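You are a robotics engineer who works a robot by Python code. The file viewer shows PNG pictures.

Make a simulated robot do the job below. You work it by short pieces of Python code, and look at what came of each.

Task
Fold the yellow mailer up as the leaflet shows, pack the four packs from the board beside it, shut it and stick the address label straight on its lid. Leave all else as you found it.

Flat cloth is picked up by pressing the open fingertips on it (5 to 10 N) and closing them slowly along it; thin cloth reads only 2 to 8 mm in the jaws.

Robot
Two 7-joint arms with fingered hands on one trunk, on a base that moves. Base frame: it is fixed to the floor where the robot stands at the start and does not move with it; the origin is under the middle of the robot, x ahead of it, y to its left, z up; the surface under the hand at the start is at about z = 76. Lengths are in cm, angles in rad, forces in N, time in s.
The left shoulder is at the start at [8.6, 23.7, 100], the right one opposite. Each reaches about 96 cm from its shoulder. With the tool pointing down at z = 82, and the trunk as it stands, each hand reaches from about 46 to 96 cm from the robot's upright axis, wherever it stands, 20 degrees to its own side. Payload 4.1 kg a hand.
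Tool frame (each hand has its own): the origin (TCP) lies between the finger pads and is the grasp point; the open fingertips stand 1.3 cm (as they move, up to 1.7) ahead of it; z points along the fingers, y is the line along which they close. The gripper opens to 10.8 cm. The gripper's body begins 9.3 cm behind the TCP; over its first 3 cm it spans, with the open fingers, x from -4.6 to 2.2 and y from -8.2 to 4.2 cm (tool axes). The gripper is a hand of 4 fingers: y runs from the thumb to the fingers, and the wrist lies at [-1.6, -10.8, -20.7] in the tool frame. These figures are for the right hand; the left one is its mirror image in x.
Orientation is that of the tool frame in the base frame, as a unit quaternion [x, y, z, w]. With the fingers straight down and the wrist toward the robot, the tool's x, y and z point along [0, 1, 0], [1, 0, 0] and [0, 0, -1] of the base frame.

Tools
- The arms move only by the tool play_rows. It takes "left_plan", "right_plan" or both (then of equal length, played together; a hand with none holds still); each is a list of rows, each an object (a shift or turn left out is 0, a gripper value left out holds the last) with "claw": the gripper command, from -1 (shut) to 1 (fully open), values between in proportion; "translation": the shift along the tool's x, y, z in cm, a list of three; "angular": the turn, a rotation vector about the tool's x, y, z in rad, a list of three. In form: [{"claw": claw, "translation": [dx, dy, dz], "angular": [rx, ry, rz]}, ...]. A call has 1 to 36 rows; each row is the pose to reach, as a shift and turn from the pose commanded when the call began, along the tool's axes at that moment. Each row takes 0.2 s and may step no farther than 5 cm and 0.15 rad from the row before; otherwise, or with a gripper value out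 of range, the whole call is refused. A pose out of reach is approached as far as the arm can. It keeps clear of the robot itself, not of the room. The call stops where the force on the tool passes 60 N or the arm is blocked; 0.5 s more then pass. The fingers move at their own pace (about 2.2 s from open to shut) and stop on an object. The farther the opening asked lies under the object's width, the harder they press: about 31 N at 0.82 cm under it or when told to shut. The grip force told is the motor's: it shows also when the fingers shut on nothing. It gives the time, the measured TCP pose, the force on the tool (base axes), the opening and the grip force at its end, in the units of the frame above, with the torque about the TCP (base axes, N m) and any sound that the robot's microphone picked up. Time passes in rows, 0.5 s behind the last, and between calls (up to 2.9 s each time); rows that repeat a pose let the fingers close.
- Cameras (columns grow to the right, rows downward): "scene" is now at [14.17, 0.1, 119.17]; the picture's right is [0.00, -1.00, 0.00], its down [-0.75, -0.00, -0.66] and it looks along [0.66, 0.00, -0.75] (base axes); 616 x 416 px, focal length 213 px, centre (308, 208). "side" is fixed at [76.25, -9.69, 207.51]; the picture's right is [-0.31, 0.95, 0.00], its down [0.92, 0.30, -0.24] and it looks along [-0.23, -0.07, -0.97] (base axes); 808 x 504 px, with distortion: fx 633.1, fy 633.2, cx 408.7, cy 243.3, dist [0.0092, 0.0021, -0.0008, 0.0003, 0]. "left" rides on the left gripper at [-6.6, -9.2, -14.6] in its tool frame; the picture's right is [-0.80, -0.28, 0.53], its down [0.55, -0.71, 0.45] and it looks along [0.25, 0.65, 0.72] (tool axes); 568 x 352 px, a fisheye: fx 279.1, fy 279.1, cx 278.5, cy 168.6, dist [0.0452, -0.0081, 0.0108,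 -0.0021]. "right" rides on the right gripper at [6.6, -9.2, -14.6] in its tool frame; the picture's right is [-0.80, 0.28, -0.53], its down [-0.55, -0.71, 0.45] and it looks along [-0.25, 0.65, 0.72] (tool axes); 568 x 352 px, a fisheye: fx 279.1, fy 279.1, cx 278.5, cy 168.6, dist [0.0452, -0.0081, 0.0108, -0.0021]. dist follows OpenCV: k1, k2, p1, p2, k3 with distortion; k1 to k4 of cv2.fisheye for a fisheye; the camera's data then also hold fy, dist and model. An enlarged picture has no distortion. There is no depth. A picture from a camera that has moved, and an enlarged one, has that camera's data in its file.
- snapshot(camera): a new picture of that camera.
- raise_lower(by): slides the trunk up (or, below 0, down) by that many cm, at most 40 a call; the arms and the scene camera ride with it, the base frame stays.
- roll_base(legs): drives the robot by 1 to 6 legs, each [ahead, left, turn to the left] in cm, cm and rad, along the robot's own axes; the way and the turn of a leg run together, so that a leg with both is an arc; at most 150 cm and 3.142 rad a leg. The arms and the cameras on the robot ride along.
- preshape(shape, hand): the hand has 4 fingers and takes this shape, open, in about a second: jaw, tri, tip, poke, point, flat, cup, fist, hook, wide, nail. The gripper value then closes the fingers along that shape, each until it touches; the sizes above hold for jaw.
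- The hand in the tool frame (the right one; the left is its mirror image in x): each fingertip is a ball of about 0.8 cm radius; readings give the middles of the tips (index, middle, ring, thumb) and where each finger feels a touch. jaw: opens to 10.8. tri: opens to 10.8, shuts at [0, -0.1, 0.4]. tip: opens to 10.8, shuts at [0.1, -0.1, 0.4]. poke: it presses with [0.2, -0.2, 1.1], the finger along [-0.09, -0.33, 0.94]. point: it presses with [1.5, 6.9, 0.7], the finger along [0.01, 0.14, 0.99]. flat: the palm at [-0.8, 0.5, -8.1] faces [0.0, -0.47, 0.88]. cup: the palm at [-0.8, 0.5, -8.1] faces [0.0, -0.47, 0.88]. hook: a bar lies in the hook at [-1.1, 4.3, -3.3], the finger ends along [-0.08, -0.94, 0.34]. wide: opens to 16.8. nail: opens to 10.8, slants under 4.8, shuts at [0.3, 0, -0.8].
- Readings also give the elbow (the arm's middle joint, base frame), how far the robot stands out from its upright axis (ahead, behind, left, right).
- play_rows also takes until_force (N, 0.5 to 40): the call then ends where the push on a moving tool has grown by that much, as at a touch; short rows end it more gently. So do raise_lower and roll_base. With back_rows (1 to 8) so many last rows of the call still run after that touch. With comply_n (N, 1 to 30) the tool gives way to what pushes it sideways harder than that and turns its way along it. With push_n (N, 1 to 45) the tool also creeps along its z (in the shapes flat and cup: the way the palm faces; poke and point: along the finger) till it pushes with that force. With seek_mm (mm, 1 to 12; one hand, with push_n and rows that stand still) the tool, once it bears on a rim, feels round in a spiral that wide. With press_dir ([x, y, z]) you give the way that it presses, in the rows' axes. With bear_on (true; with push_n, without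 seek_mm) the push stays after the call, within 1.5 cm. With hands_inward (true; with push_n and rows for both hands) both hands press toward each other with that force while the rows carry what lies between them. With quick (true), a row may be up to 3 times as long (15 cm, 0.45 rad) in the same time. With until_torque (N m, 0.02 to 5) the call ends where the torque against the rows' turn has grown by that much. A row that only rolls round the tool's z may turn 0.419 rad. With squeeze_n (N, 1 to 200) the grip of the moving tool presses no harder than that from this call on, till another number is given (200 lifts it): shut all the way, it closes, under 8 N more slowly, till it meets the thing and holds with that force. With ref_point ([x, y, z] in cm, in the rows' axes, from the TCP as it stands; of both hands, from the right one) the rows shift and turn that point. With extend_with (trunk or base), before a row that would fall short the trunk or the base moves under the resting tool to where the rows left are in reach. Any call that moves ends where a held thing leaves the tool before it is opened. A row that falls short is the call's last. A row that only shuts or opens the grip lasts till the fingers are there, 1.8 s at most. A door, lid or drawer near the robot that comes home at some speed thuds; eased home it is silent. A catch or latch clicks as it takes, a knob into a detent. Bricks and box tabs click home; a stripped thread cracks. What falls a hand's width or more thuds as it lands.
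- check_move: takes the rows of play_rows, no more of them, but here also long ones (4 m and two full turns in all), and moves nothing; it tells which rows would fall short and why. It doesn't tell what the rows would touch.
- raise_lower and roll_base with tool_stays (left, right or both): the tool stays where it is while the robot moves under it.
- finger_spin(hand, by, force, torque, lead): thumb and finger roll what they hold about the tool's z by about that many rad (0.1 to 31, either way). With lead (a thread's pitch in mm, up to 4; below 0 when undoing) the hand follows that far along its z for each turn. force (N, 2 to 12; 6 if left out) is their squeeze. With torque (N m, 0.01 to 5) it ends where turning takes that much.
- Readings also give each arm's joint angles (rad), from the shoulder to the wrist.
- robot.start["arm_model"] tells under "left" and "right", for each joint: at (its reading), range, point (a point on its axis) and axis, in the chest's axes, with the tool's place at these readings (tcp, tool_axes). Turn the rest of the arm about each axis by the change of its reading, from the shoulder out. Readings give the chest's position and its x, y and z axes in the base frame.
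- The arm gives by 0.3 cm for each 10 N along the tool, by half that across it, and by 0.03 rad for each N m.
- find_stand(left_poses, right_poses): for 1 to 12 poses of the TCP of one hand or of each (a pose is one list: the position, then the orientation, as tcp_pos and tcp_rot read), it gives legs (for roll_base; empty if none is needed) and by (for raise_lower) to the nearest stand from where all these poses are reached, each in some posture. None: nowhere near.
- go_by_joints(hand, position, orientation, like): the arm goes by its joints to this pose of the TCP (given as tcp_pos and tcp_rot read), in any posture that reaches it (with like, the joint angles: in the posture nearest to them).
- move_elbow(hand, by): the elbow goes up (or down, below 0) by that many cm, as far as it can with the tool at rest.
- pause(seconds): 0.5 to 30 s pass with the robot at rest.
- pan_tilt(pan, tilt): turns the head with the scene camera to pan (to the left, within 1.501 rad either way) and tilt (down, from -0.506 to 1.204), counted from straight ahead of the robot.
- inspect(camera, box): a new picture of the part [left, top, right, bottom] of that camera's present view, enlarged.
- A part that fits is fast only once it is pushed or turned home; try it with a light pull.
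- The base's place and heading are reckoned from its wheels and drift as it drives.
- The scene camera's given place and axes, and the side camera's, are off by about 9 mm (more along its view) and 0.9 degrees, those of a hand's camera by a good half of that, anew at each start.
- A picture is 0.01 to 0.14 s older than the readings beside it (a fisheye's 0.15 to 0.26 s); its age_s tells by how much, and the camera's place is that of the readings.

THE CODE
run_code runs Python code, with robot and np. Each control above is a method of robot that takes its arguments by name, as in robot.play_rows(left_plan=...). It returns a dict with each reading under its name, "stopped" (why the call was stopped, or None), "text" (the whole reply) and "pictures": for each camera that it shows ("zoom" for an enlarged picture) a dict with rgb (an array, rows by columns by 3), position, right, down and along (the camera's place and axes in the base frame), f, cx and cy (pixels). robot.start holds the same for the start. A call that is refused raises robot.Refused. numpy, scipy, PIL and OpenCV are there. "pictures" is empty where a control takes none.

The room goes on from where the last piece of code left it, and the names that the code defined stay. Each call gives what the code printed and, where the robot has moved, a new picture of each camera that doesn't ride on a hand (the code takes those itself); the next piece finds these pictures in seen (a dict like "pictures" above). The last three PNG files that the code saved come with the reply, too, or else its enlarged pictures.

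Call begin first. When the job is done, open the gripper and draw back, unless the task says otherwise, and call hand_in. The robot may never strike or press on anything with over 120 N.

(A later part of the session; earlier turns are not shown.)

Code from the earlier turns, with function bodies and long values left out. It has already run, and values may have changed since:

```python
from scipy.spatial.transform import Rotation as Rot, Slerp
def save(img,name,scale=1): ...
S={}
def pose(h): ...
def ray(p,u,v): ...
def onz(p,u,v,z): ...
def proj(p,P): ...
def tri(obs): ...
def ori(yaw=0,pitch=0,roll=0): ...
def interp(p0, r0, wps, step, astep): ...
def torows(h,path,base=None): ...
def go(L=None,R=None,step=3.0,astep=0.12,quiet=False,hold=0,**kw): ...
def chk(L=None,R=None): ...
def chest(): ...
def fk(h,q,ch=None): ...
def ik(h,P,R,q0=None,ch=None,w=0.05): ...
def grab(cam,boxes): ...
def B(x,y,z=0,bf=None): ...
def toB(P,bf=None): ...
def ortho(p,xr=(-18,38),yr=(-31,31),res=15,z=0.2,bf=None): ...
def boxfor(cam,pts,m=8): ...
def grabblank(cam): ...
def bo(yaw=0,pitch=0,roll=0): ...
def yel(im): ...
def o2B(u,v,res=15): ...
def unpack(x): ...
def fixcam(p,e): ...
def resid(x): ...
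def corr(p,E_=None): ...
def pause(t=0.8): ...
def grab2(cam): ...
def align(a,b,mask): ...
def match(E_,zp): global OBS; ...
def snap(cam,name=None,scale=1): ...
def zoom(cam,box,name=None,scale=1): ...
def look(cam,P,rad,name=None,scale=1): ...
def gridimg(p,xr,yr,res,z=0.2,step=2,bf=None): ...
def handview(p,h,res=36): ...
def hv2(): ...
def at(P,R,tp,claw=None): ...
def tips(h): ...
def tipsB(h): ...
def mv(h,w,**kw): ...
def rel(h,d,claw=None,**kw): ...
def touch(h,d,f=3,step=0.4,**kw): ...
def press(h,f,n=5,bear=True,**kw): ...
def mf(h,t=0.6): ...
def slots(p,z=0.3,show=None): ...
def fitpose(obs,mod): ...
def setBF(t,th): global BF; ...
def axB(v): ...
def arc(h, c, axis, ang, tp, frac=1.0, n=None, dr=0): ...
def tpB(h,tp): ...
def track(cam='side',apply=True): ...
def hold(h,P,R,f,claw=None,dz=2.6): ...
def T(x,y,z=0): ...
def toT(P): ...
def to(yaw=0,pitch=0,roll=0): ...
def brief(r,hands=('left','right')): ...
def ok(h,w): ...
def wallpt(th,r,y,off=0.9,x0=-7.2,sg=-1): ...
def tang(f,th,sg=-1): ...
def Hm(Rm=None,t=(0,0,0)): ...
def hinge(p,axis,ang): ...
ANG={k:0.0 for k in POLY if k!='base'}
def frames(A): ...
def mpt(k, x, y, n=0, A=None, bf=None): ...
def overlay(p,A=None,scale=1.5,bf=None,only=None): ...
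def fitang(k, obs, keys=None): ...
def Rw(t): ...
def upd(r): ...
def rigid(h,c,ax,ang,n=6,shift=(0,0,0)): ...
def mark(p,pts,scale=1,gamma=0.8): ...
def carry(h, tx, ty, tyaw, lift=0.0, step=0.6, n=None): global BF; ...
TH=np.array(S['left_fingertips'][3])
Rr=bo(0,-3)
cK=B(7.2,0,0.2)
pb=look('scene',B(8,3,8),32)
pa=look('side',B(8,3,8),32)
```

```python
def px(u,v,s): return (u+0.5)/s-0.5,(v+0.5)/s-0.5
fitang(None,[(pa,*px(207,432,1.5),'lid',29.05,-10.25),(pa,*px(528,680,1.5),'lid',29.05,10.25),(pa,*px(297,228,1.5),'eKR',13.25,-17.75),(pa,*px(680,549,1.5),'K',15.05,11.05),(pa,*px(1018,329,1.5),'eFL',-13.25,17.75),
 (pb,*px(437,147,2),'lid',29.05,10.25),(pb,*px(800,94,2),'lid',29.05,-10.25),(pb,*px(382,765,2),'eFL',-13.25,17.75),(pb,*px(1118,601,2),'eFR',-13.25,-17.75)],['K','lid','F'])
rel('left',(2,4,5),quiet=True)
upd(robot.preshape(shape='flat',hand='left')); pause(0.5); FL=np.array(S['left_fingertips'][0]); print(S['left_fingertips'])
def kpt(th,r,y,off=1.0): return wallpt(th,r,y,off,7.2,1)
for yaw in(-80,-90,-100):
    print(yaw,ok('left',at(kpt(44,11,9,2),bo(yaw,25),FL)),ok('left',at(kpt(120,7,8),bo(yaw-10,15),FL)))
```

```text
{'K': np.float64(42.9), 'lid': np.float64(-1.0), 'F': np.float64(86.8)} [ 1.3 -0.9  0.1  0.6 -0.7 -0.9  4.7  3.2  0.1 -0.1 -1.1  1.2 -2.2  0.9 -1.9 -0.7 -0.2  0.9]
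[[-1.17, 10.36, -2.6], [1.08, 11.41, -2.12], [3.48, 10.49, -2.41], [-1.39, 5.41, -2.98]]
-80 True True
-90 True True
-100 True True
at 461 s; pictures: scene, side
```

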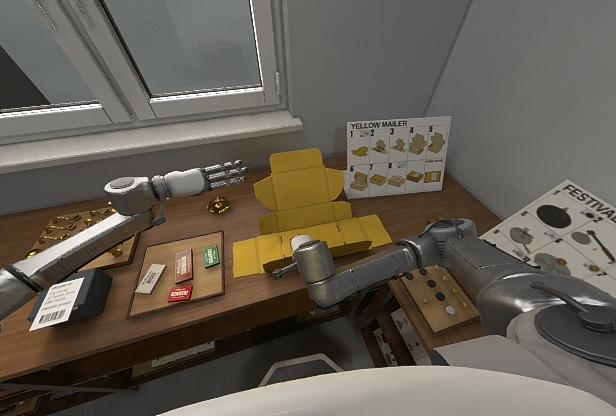

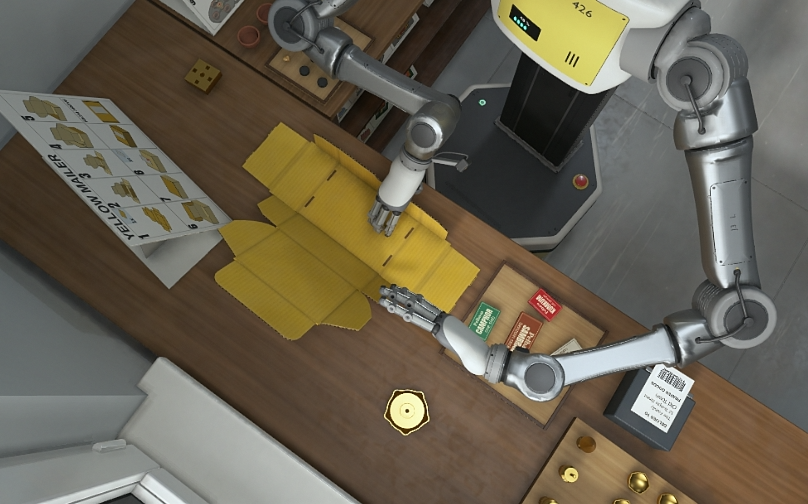

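```python
def Rk(t):
    u=np.clip((t-43)/47,0,1)
    return Rot.from_rotvec(axB((0,-1,0))*np.radians(max(0,t-80)))*bo(-92-12*u,29-9*u)
def rk(t): return float(np.interp(t,[43,80,100,125],[13,9,7.2,6.9]))
def kw(t,off=1.0): return at(kpt(t,rk(t),8,off),Rk(t),FL)
w=[at(kpt(43,13,22,2.7)+[0,0,7],Rk(43),FL),at(kpt(43,13,21,2.7),Rk(43),FL),kw(43,2.7)]
if ok('left',w):
    go(L=w[:1]); go(L=w[1:],step=1.0,until_force=3); print(tipsB('left'))
    for t0,t1 in((43,65),(65,85),(85,100)):
        r=go(L=[kw(t,np.interp(t,[43,60],[2.0,1.0])) for t in np.linspace(t0,t1,9)[1:]],quiet=True); f=mf('left',0.6); print(t1,f,tipsB('left')[0],S['left_touch'],S['left_elbow'])
ANG['K']=100; pa=look('side',B(4,3,8),30); save(overlay(pa,scale=1.5),'z2.png')
pb=look('right',B(7,5,7),18); save(overlay(pb,scale=1.5),'z1.png')
```

```text
t=462.7 stopped=None
 left B[19.87 29.8   6.69] F [ 0.1  0.7 -0.5] w 10.37 g 0.1 el [ 53.  24. 106.]
t=471.8 stopped=None
 left B[20.12 15.7  -0.09] F [-0.8 -0.3  0.2] w 10.37 g 0.0 el [ 50.  13. 101.]
[[18.68  7.91  7.17]
 [20.9   6.68  7.26]
 [23.3   7.63  7.31]
 [18.62 12.43  5.12]]
65 [ 0.88 -0.24 -0.36] [12.5   8.11  9.39] [[-1.96, 9.25, -4.4], None, None, None] [52.36, 20.19, 104.65]
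85 [ 2.44 -0.16  0.31] [8.97 8.16 8.34] [[-1.9, 10.48, -2.21], None, None, None] [52.54, 21.7, 105.98]
100 [1.68 0.05 2.88] [6.55 8.2  7.49] [[-1.88, 10.92, -2.59], None, None, None] [52.63, 25.57, 106.45]
at 480 s; pictures: scene, side, z2.png, z1.png
```

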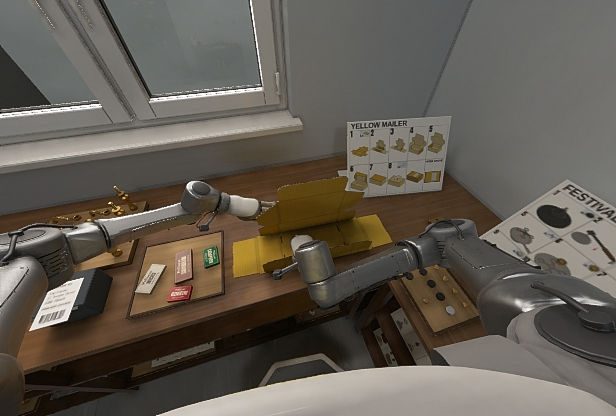

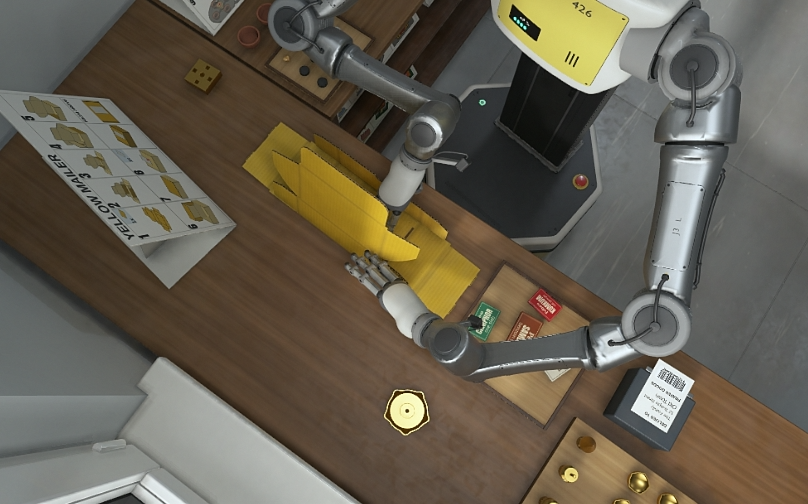

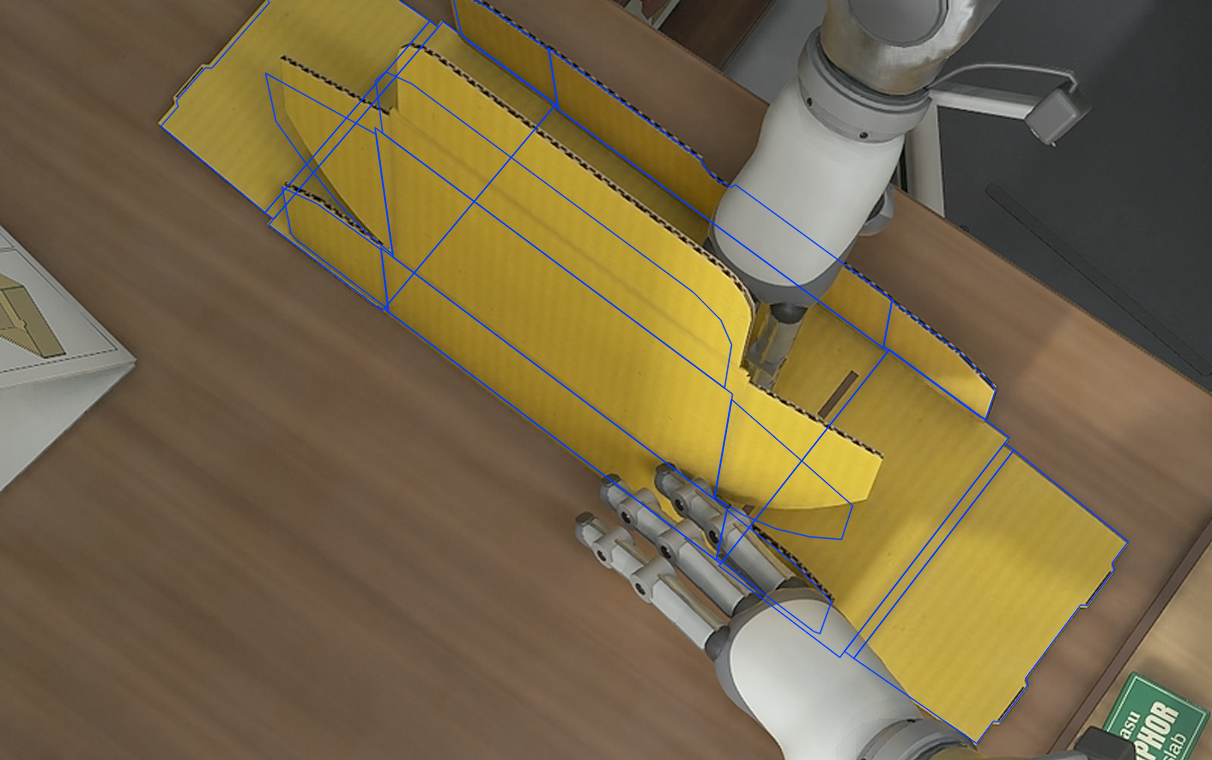

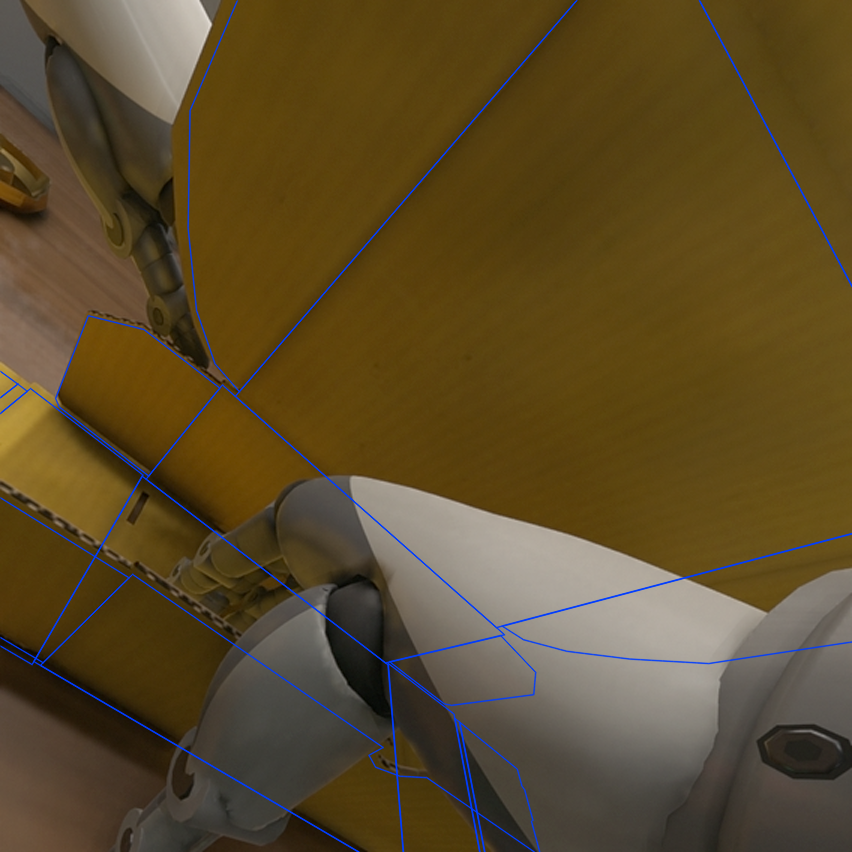

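```python
r=go(L=[kw(t) for t in np.linspace(100,119,9)[1:]],quiet=True); f=mf('left',0.6); print(f,tipsB('left')[0],S['left_touch'],S['right_touch'])
ANG['K']=120; ANG['lid']=4; pa=look('side',B(4,3,8),30); im1=overlay(pa,scale=1.2)
r=go(L=[kw(t) for t in np.linspace(119,70,17)[1:]],quiet=True); pause(1.0); print(S['left_touch'])
ANG['K']=85; ANG['lid']=0; pa=look('side',B(4,3,8),30); save(np.hstack([im1,overlay(pa,scale=1.2)]),'z2.png')
```

```text
[ 2.31 -0.36  0.52] [4.83 7.89 6.96] [[-1.75, 11.08, -2.54], None, None, None] [None, [-1.19, 6.49, 1.22], None, None]
None
at 487 s; pictures: scene, side, z2.png
```

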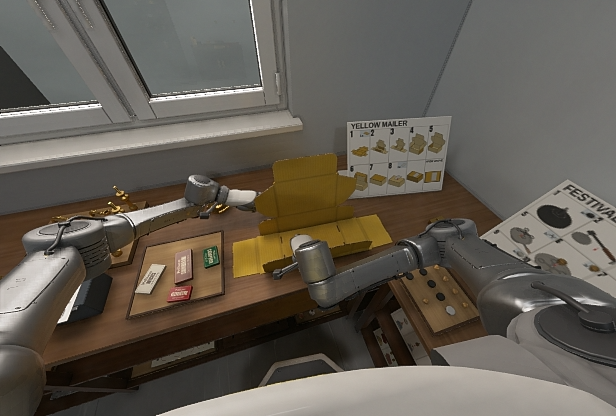

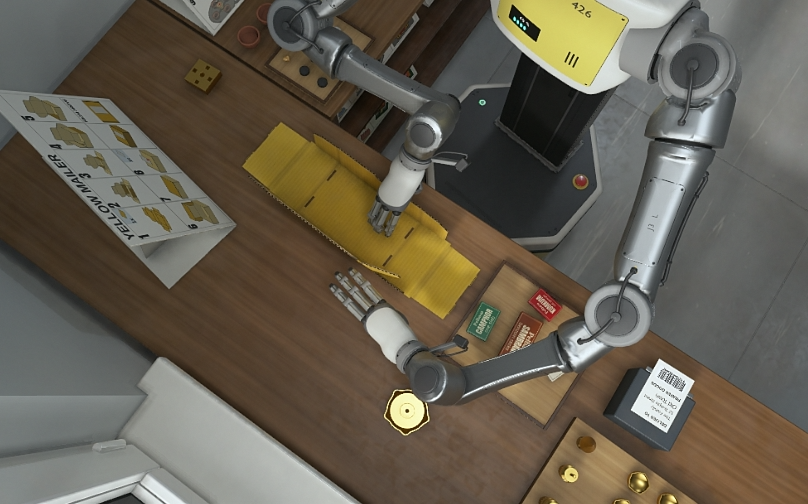

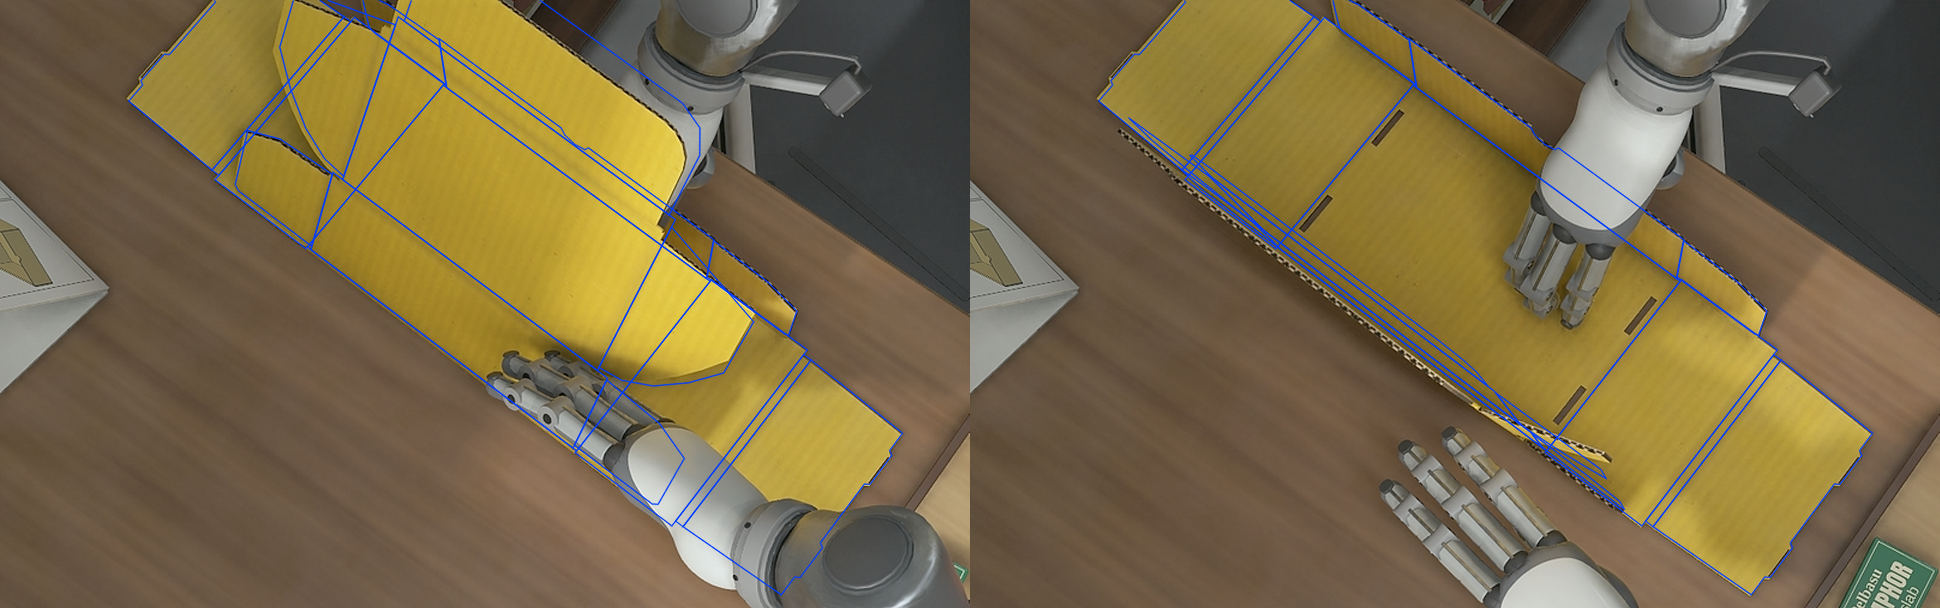

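```python
r=go(L=[kw(t) for t in np.linspace(70,124.5,20)[1:]],quiet=True); f=mf('left',0.6); print(f,tipsB('left')[0],S['left_touch'],S['right_touch'])
r=go(L=[kw(t) for t in np.linspace(124.5,72,17)[1:]],quiet=True); pause(1.0); print(S['left_touch'])
ANG['K']=87; ANG['lid']=0; ANG['wL']=14; pa=look('side',B(4,3,8),24); save(overlay(pa,scale=1.6),'z2.png')
pl=look('left',B(7,13,5),10); save(overlay(pl,scale=1.4),'z1.png')
```

```text
[ 1.1  -0.22  1.13] [4.09 7.95 6.56] [[-1.77, 10.85, -2.59], None, None, None] [None, [-1.14, 6.4, 1.31], None, None]
None
at 497 s; pictures: scene, side, z2.png, z1.png
```

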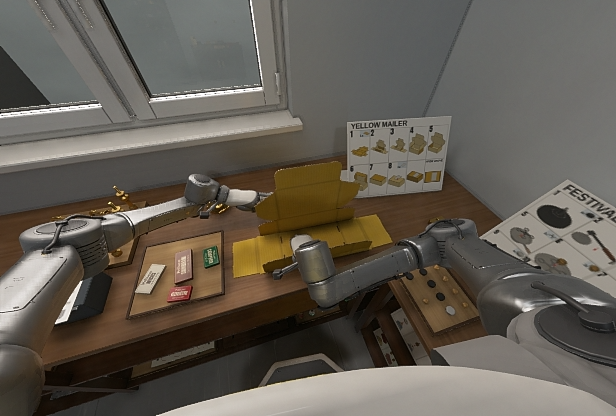

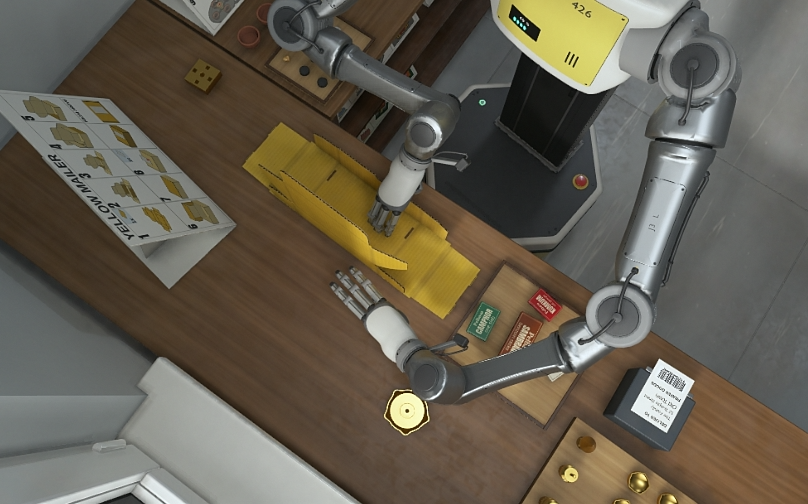

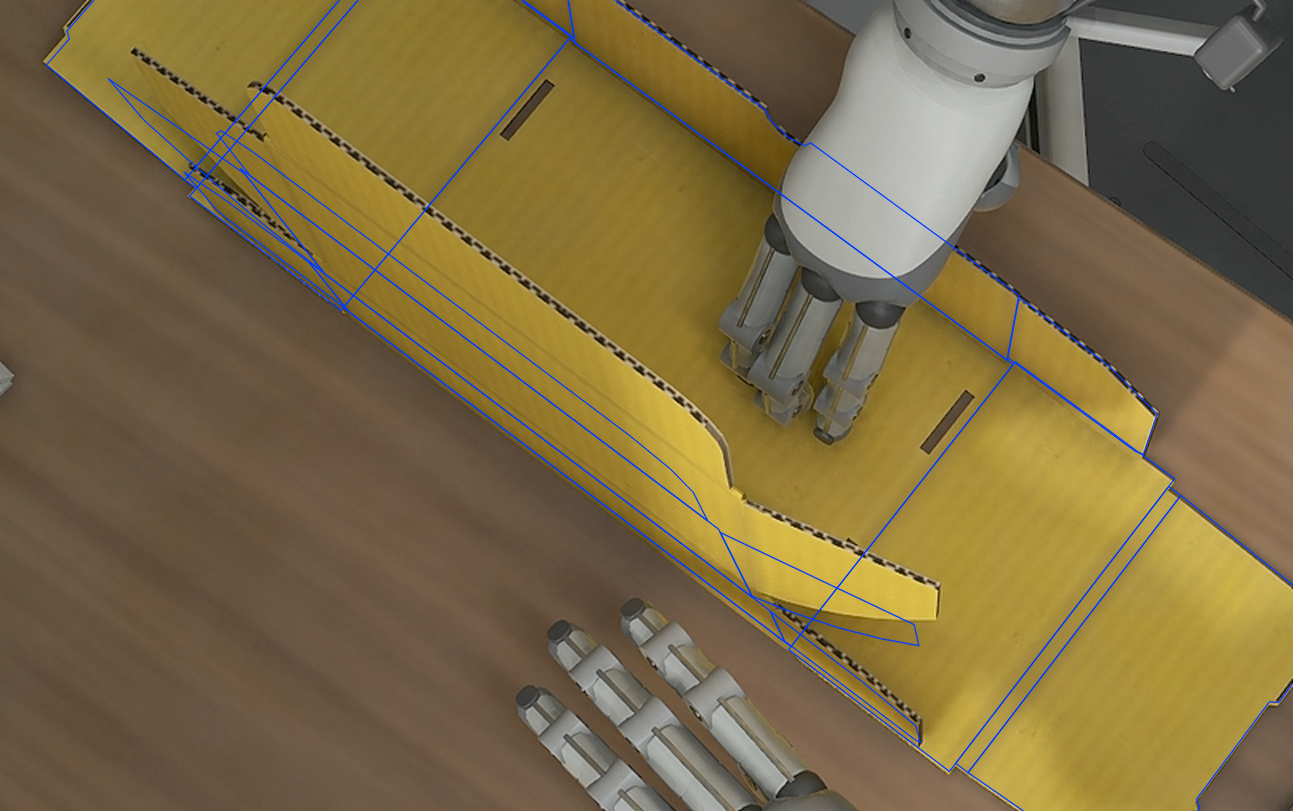

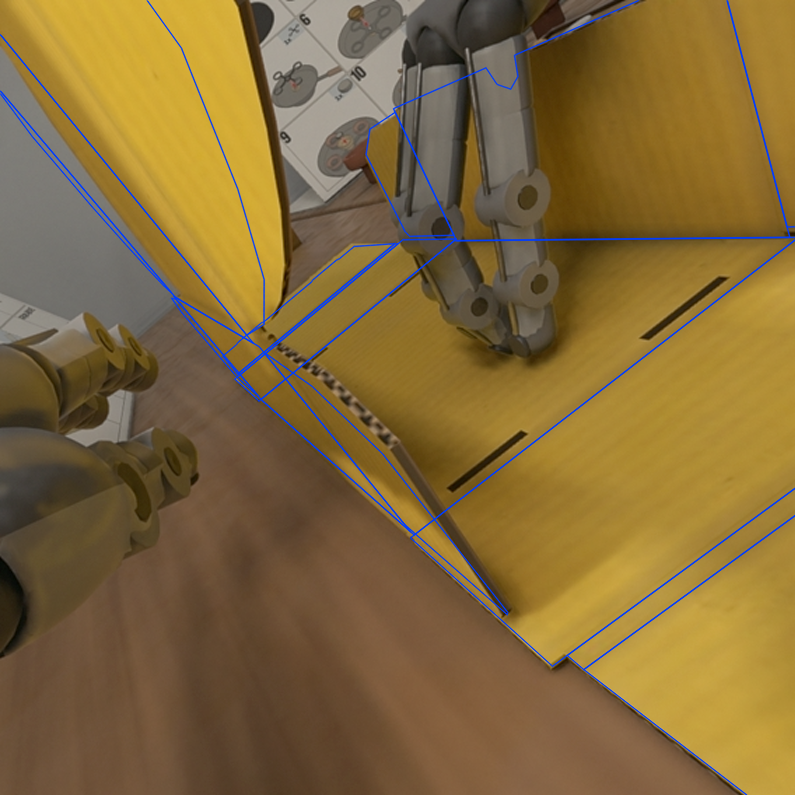

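```python
ANG['K']=90.5; ANG['lid']=1
rel('left',(3,19,5),step=2,quiet=True)
upd(robot.preshape(shape='point',hand='left'))
rel('right',(0,0,0.8),quiet=True); Rr=bo(0,-3); go(R=(B(-6.9,-1.5,2.5),Rr),step=1,quiet=True)
touch('right',(0,0,-1.6),4,0.2,quiet=True); press('right',12,6); pause(0.5); track()
PTL=np.array(S['left_fingertips'][0]); print(PTL,S['left_fingertips'])
def earpt(k,phi,r=5.3,z=4.5,off=0.95):
    sx=-1 if k[1]=='F' else 1; sg=1 if k[2]=='L' else -1
    A=dict(ANG); A[k]=phi
    return mpt(k,sx*(7.2+z),sg*(11.05+r),-off,A)
def earw(k,phi,y0,y1,tp,off=0.95,pitch=30):
    return at(earpt(k,phi,off=off),bo(np.interp(phi,[0,100],[y0,y1]),pitch),tp)
w0=earw('eFL',-5,-85,-90,PTL,1.6)
print(ok('left',[at(B(8,30,16),bo(-90,25),PTL),at(B(-9,22,12),bo(-85,30),PTL),w0]+[earw('eFL',p_,-85,-90,PTL) for p_ in(30,60,90,120)]))
```

```text
t=504.9 stopped=stopped in row 4 (right hand): the force on the tool changed by as much as was asked; the commanded pose now l
 right B[-6.92 -1.39  1.93] F [-0.1 -0.7  0.8] w 10.46 g 0.0 el [  9. -57. 101.] touch [None, [-1.42, 6.45, 1.18], None, None]
t=506.5 stopped=None
 right B[-6.95 -1.5   1.87] F [-1.6  0.1 12. ] w 10.46 g 0.0 el [  9. -57. 100.] touch [None, [-1.17, 6.42, 1.3], None, None]
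track 2 [ 0.05 -0.01] -0.35 0.06
[-1.48  6.76  0.14] [[-1.48, 6.76, 0.14], [1.14, -0.7, -6.11], [2.76, -1.03, -6.82], [-1.11, 3.33, -2.96]]
True
at 507 s; pictures: scene, side, 737_zoom.png
```

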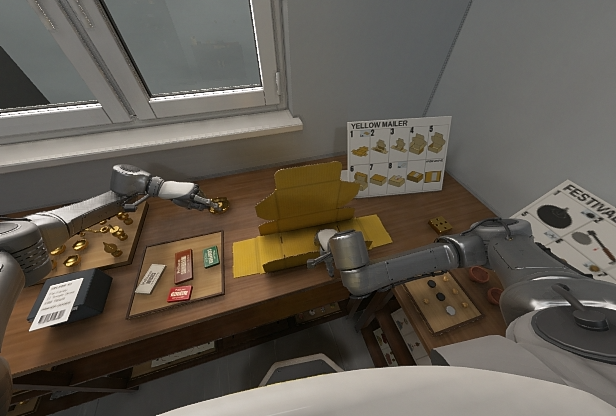

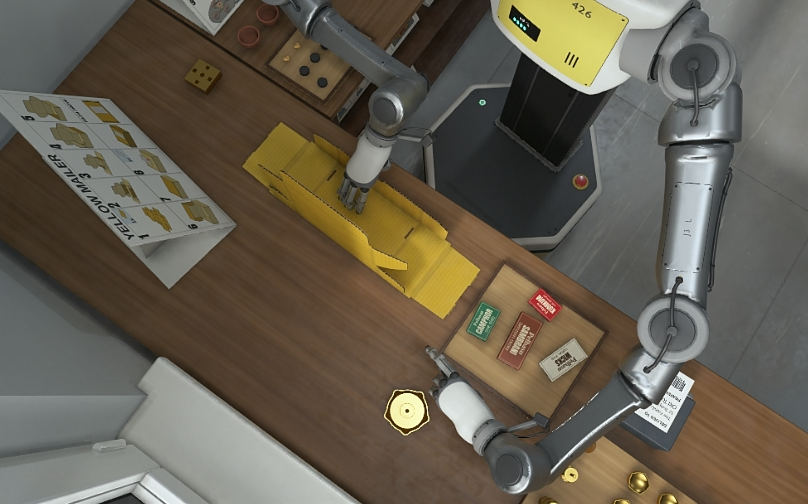

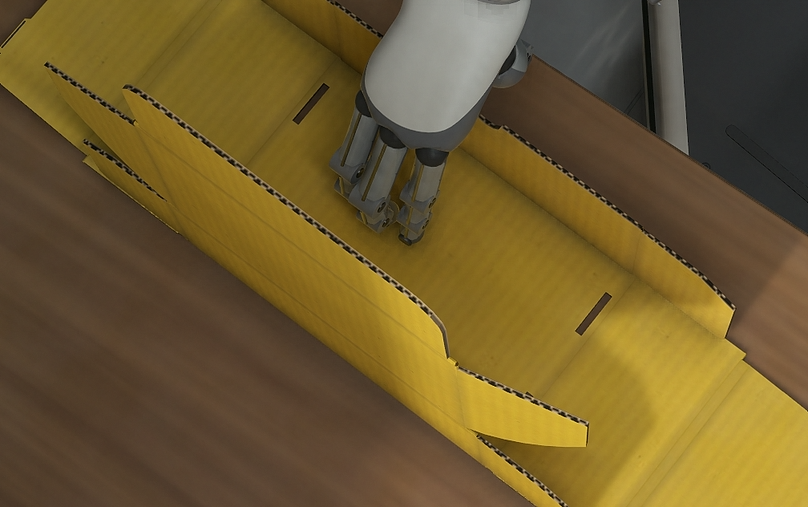

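```python
go(L=[at(B(8,30,16),bo(-90,25),PTL),at(B(-9.5,21,10),bo(-85,30),PTL)],quiet=True); go(L=w0,step=1.5)
for a,b in((-5,45),(45,90),(90,120)):
    r=go(L=[earw('eFL',p_,-85,-90,PTL) for p_ in np.linspace(a,b,10)[1:]],quiet=True); f=mf('left',0.6); print(b,f,tipsB('left')[0],S['left_touch'])
ANG['eFL']=120; pa=look('side',B(-2,10,5),14); im1=overlay(pa,scale=1.1)
r=go(L=[earw('eFL',p_,-85,-90,PTL) for p_ in np.linspace(120,60,10)[1:]],quiet=True); pause(0.8)
ANG['eFL']=87; pa=look('side',B(-2,10,5),14); save(np.hstack([im1,overlay(pa,scale=1.1)]),'z2.png')
```

```text
t=511.4 stopped=None
 left B[-8.49 22.19  1.4 ] F [ 0.6 -0.6 -0.4] w 10.39 g 0.1 el [ 42.  42. 103.]
45 [-1.08  0.92 -0.58] [-4.45 15.48  5.08] [[-1.1, 7.6, 0.47], None, None, None]
90 [-0.07  0.72  0.46] [-1.96 12.05  5.27] [[-1.06, 7.55, 0.48], None, None, None]
120 [0.8  0.92 0.27] [-2.47  9.26  5.04] [[-1.98, 7.33, 0.61], None, None, None]
at 523 s; pictures: scene, side, z2.png
```

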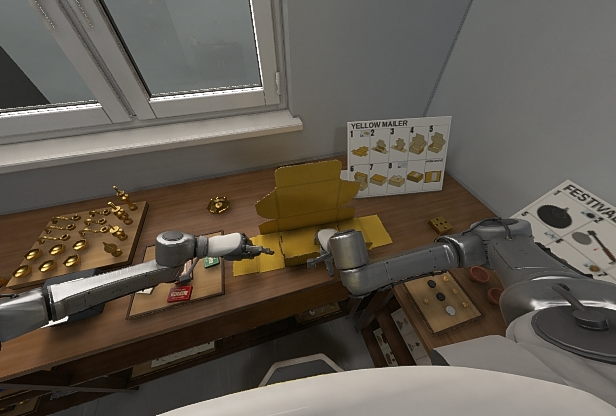

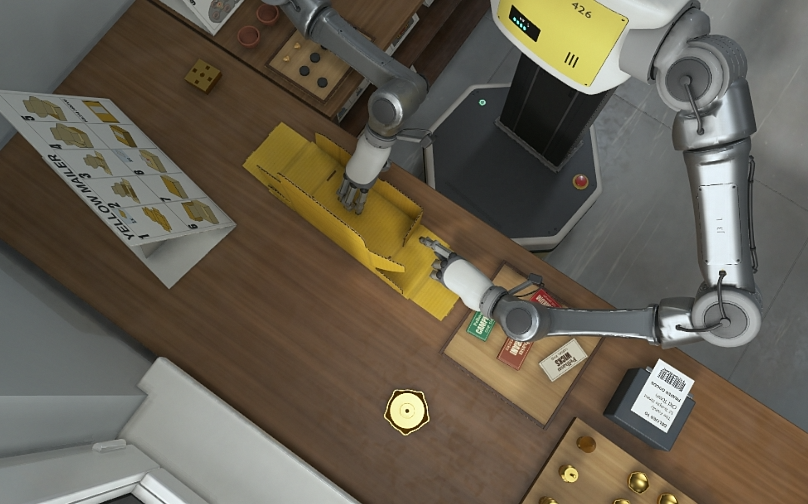

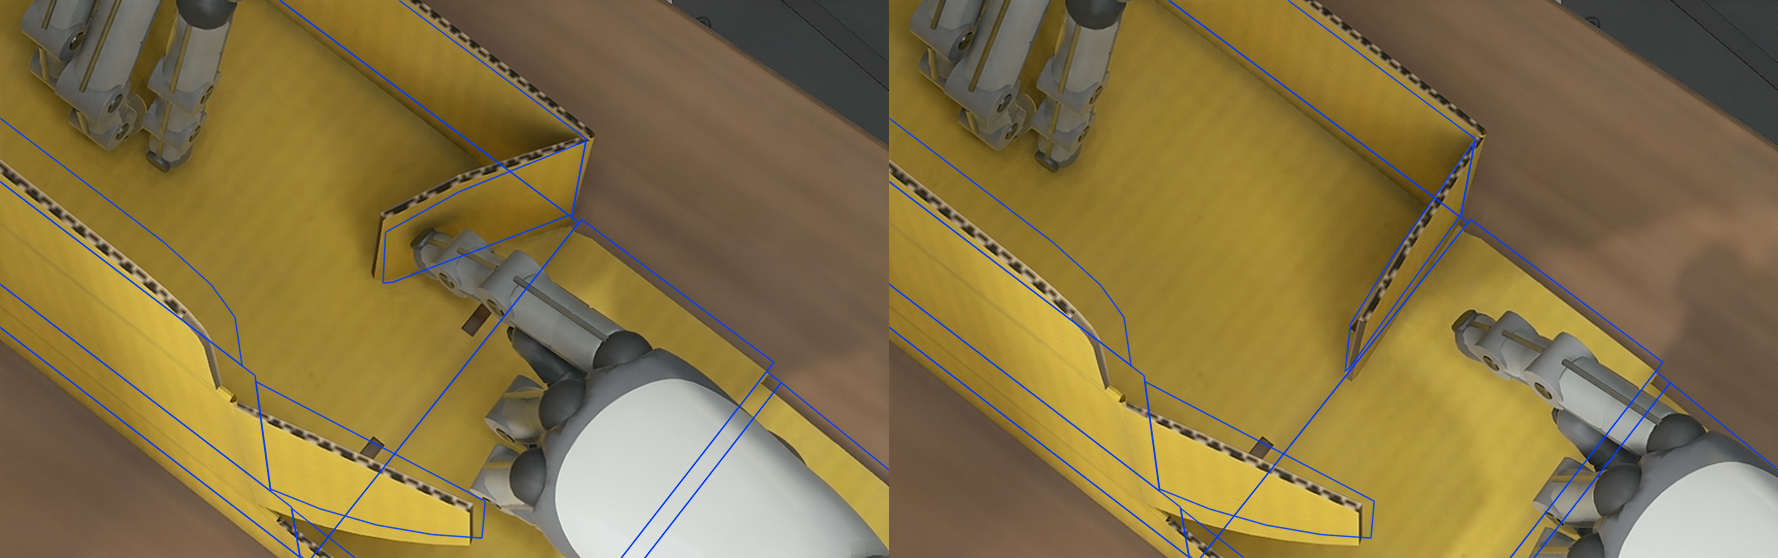

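```python
ANG['eFL']=86; ANG['F']=84
go(L=[at(B(0,22,8),bo(-90,30),PTL)],quiet=True); pause(0.5); track()
w0=earw('eKL',-5,-88,-62,PTL,1.6)
w=[at(B(9.5,22,7),bo(-88,30),PTL),w0]
if ok('left',w+[earw('eKL',p_,-88,-62,PTL) for p_ in(30,60,90,120)]):
    go(L=w,step=1.5)
    for a,b in((-5,45),(45,90),(90,119)):
        r=go(L=[earw('eKL',p_,-88,-62,PTL) for p_ in np.linspace(a,b,10)[1:]],quiet=True); f=mf('left',0.6); print(b,f,tipsB('left')[0],S['left_touch'])
    ANG['eKL']=120; pa=look('right',B(3,10,5),10); im1=overlay(pa,scale=1.1)
    r=go(L=[earw('eKL',p_,-88,-62,PTL) for p_ in np.linspace(119,60,10)[1:]],quiet=True)
    go(L=at(B(0,24,9),bo(-75,28),PTL),quiet=True); pause(0.8)
    ANG['eKL']=87; pa=look('right',B(3,10,5),10); save(np.hstack([im1,overlay(pa,scale=1.1)]),'z2.png')
    save(overlay(look('left',B(2,10,4),12),scale=1.4),'z1.png')
```

```text
slots [[ -3.71 -10.75]]
t=527.8 stopped=None
 left B[10.61 22.37  1.49] F [-0.4  0.  -0.8] w 10.37 g 0.1 el [ 49.  30. 103.]
45 [4.36 4.06 0.26] [ 4.22 15.82  4.97] [[-1.87, 7.21, 0.55], None, None, None]
90 [0.27 1.31 0.53] [ 1.54 11.87  4.68] [[-2.0, 7.47, 0.53], None, None, None]
119 [-0.7   1.51 -0.23] [2.1  9.32 4.85] [[-1.1, 7.58, 0.54], None, None, None]
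at 541 s; pictures: scene, side, z2.png, z1.png
```

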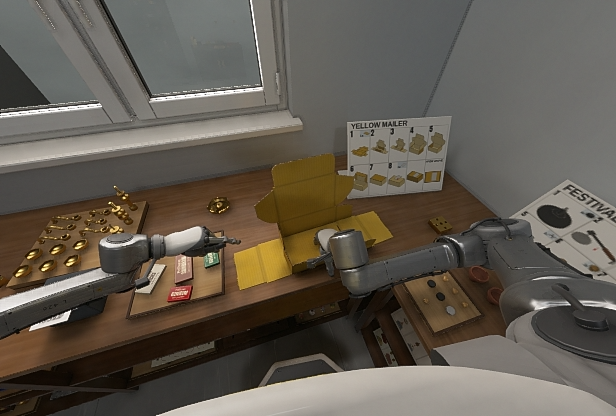

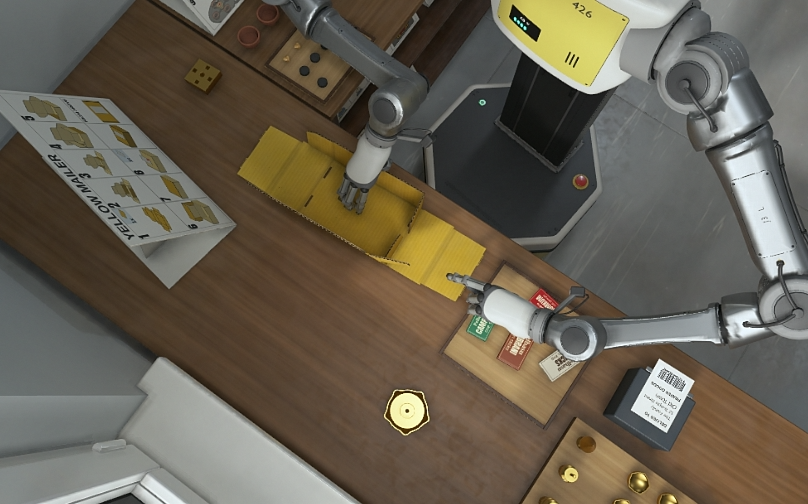

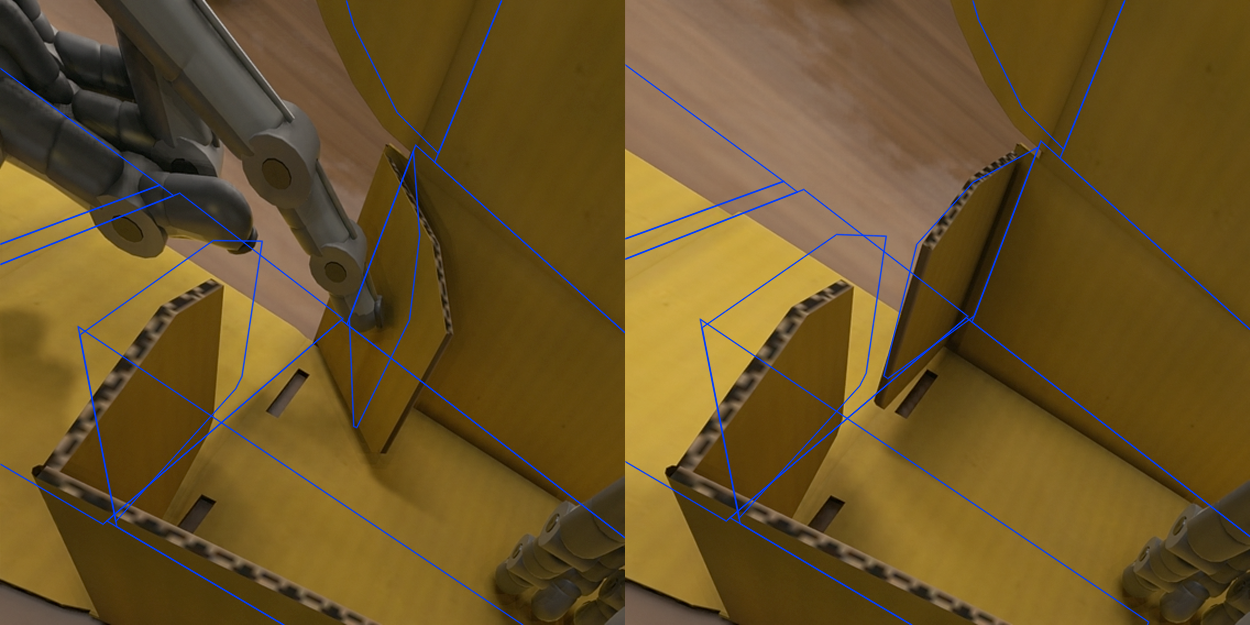

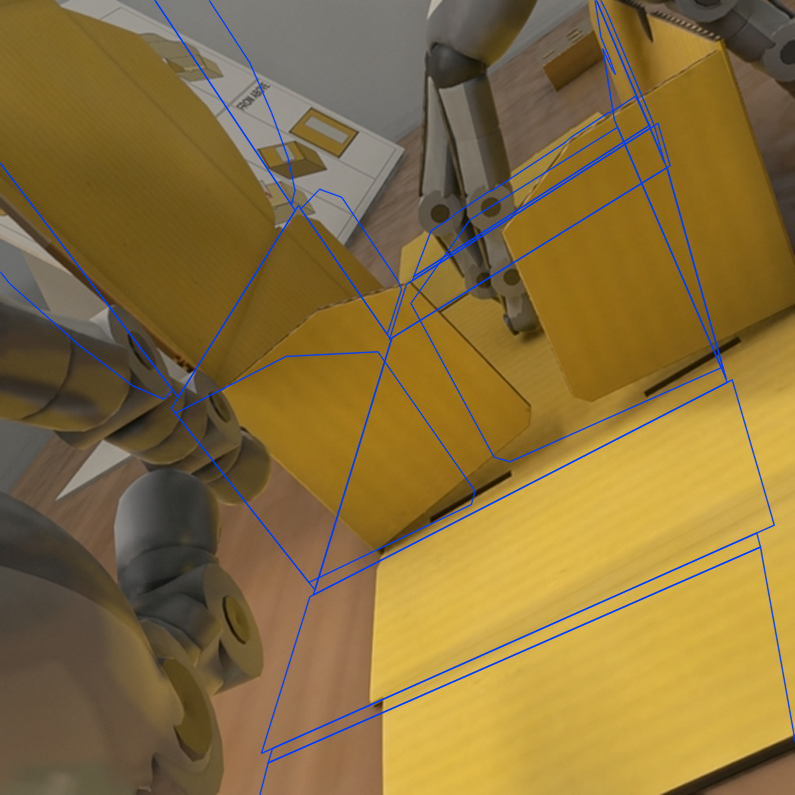

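```python
rel('right',(0,0,11),step=1.5,quiet=True)
go(R=(B(-12,-16,18),bo(35,0)),L=at(B(-2,22,12),bo(-75,15),PTL),quiet=True); pause(0.8)
setBF((0,0),7); track()
ANG.update(F=77,K=84,eKL=95,eFL=86)
pa=look('side',B(0,4,5),20); save(overlay(pa,scale=1.8),'z2.png')
pb=look('scene',B(0,2,6),22); save(overlay(pb,scale=2.2),'z1.png')
```

```text
t=544.3 stopped=None
 left B[-2.17 28.82 10.37] F [-0.8  0.3 -1. ] w 0.01 g 0.0 el [ 48.  42. 119.]
 right B[-7.64 -4.26 13.33] F [-0.2 -0.3  0.7] w 10.48 g 0.0 el [  5. -39.  85.]
  | right hand out of reach, approached as far as the arm can: row 2 (row 2: joint 4, 6 at its end (1 is at the shoulder); short by 2.6 cm and 0.087 rad)
slots [[  2.54 -11.32]]
at 545 s; pictures: scene, side, z2.png, z1.png
```

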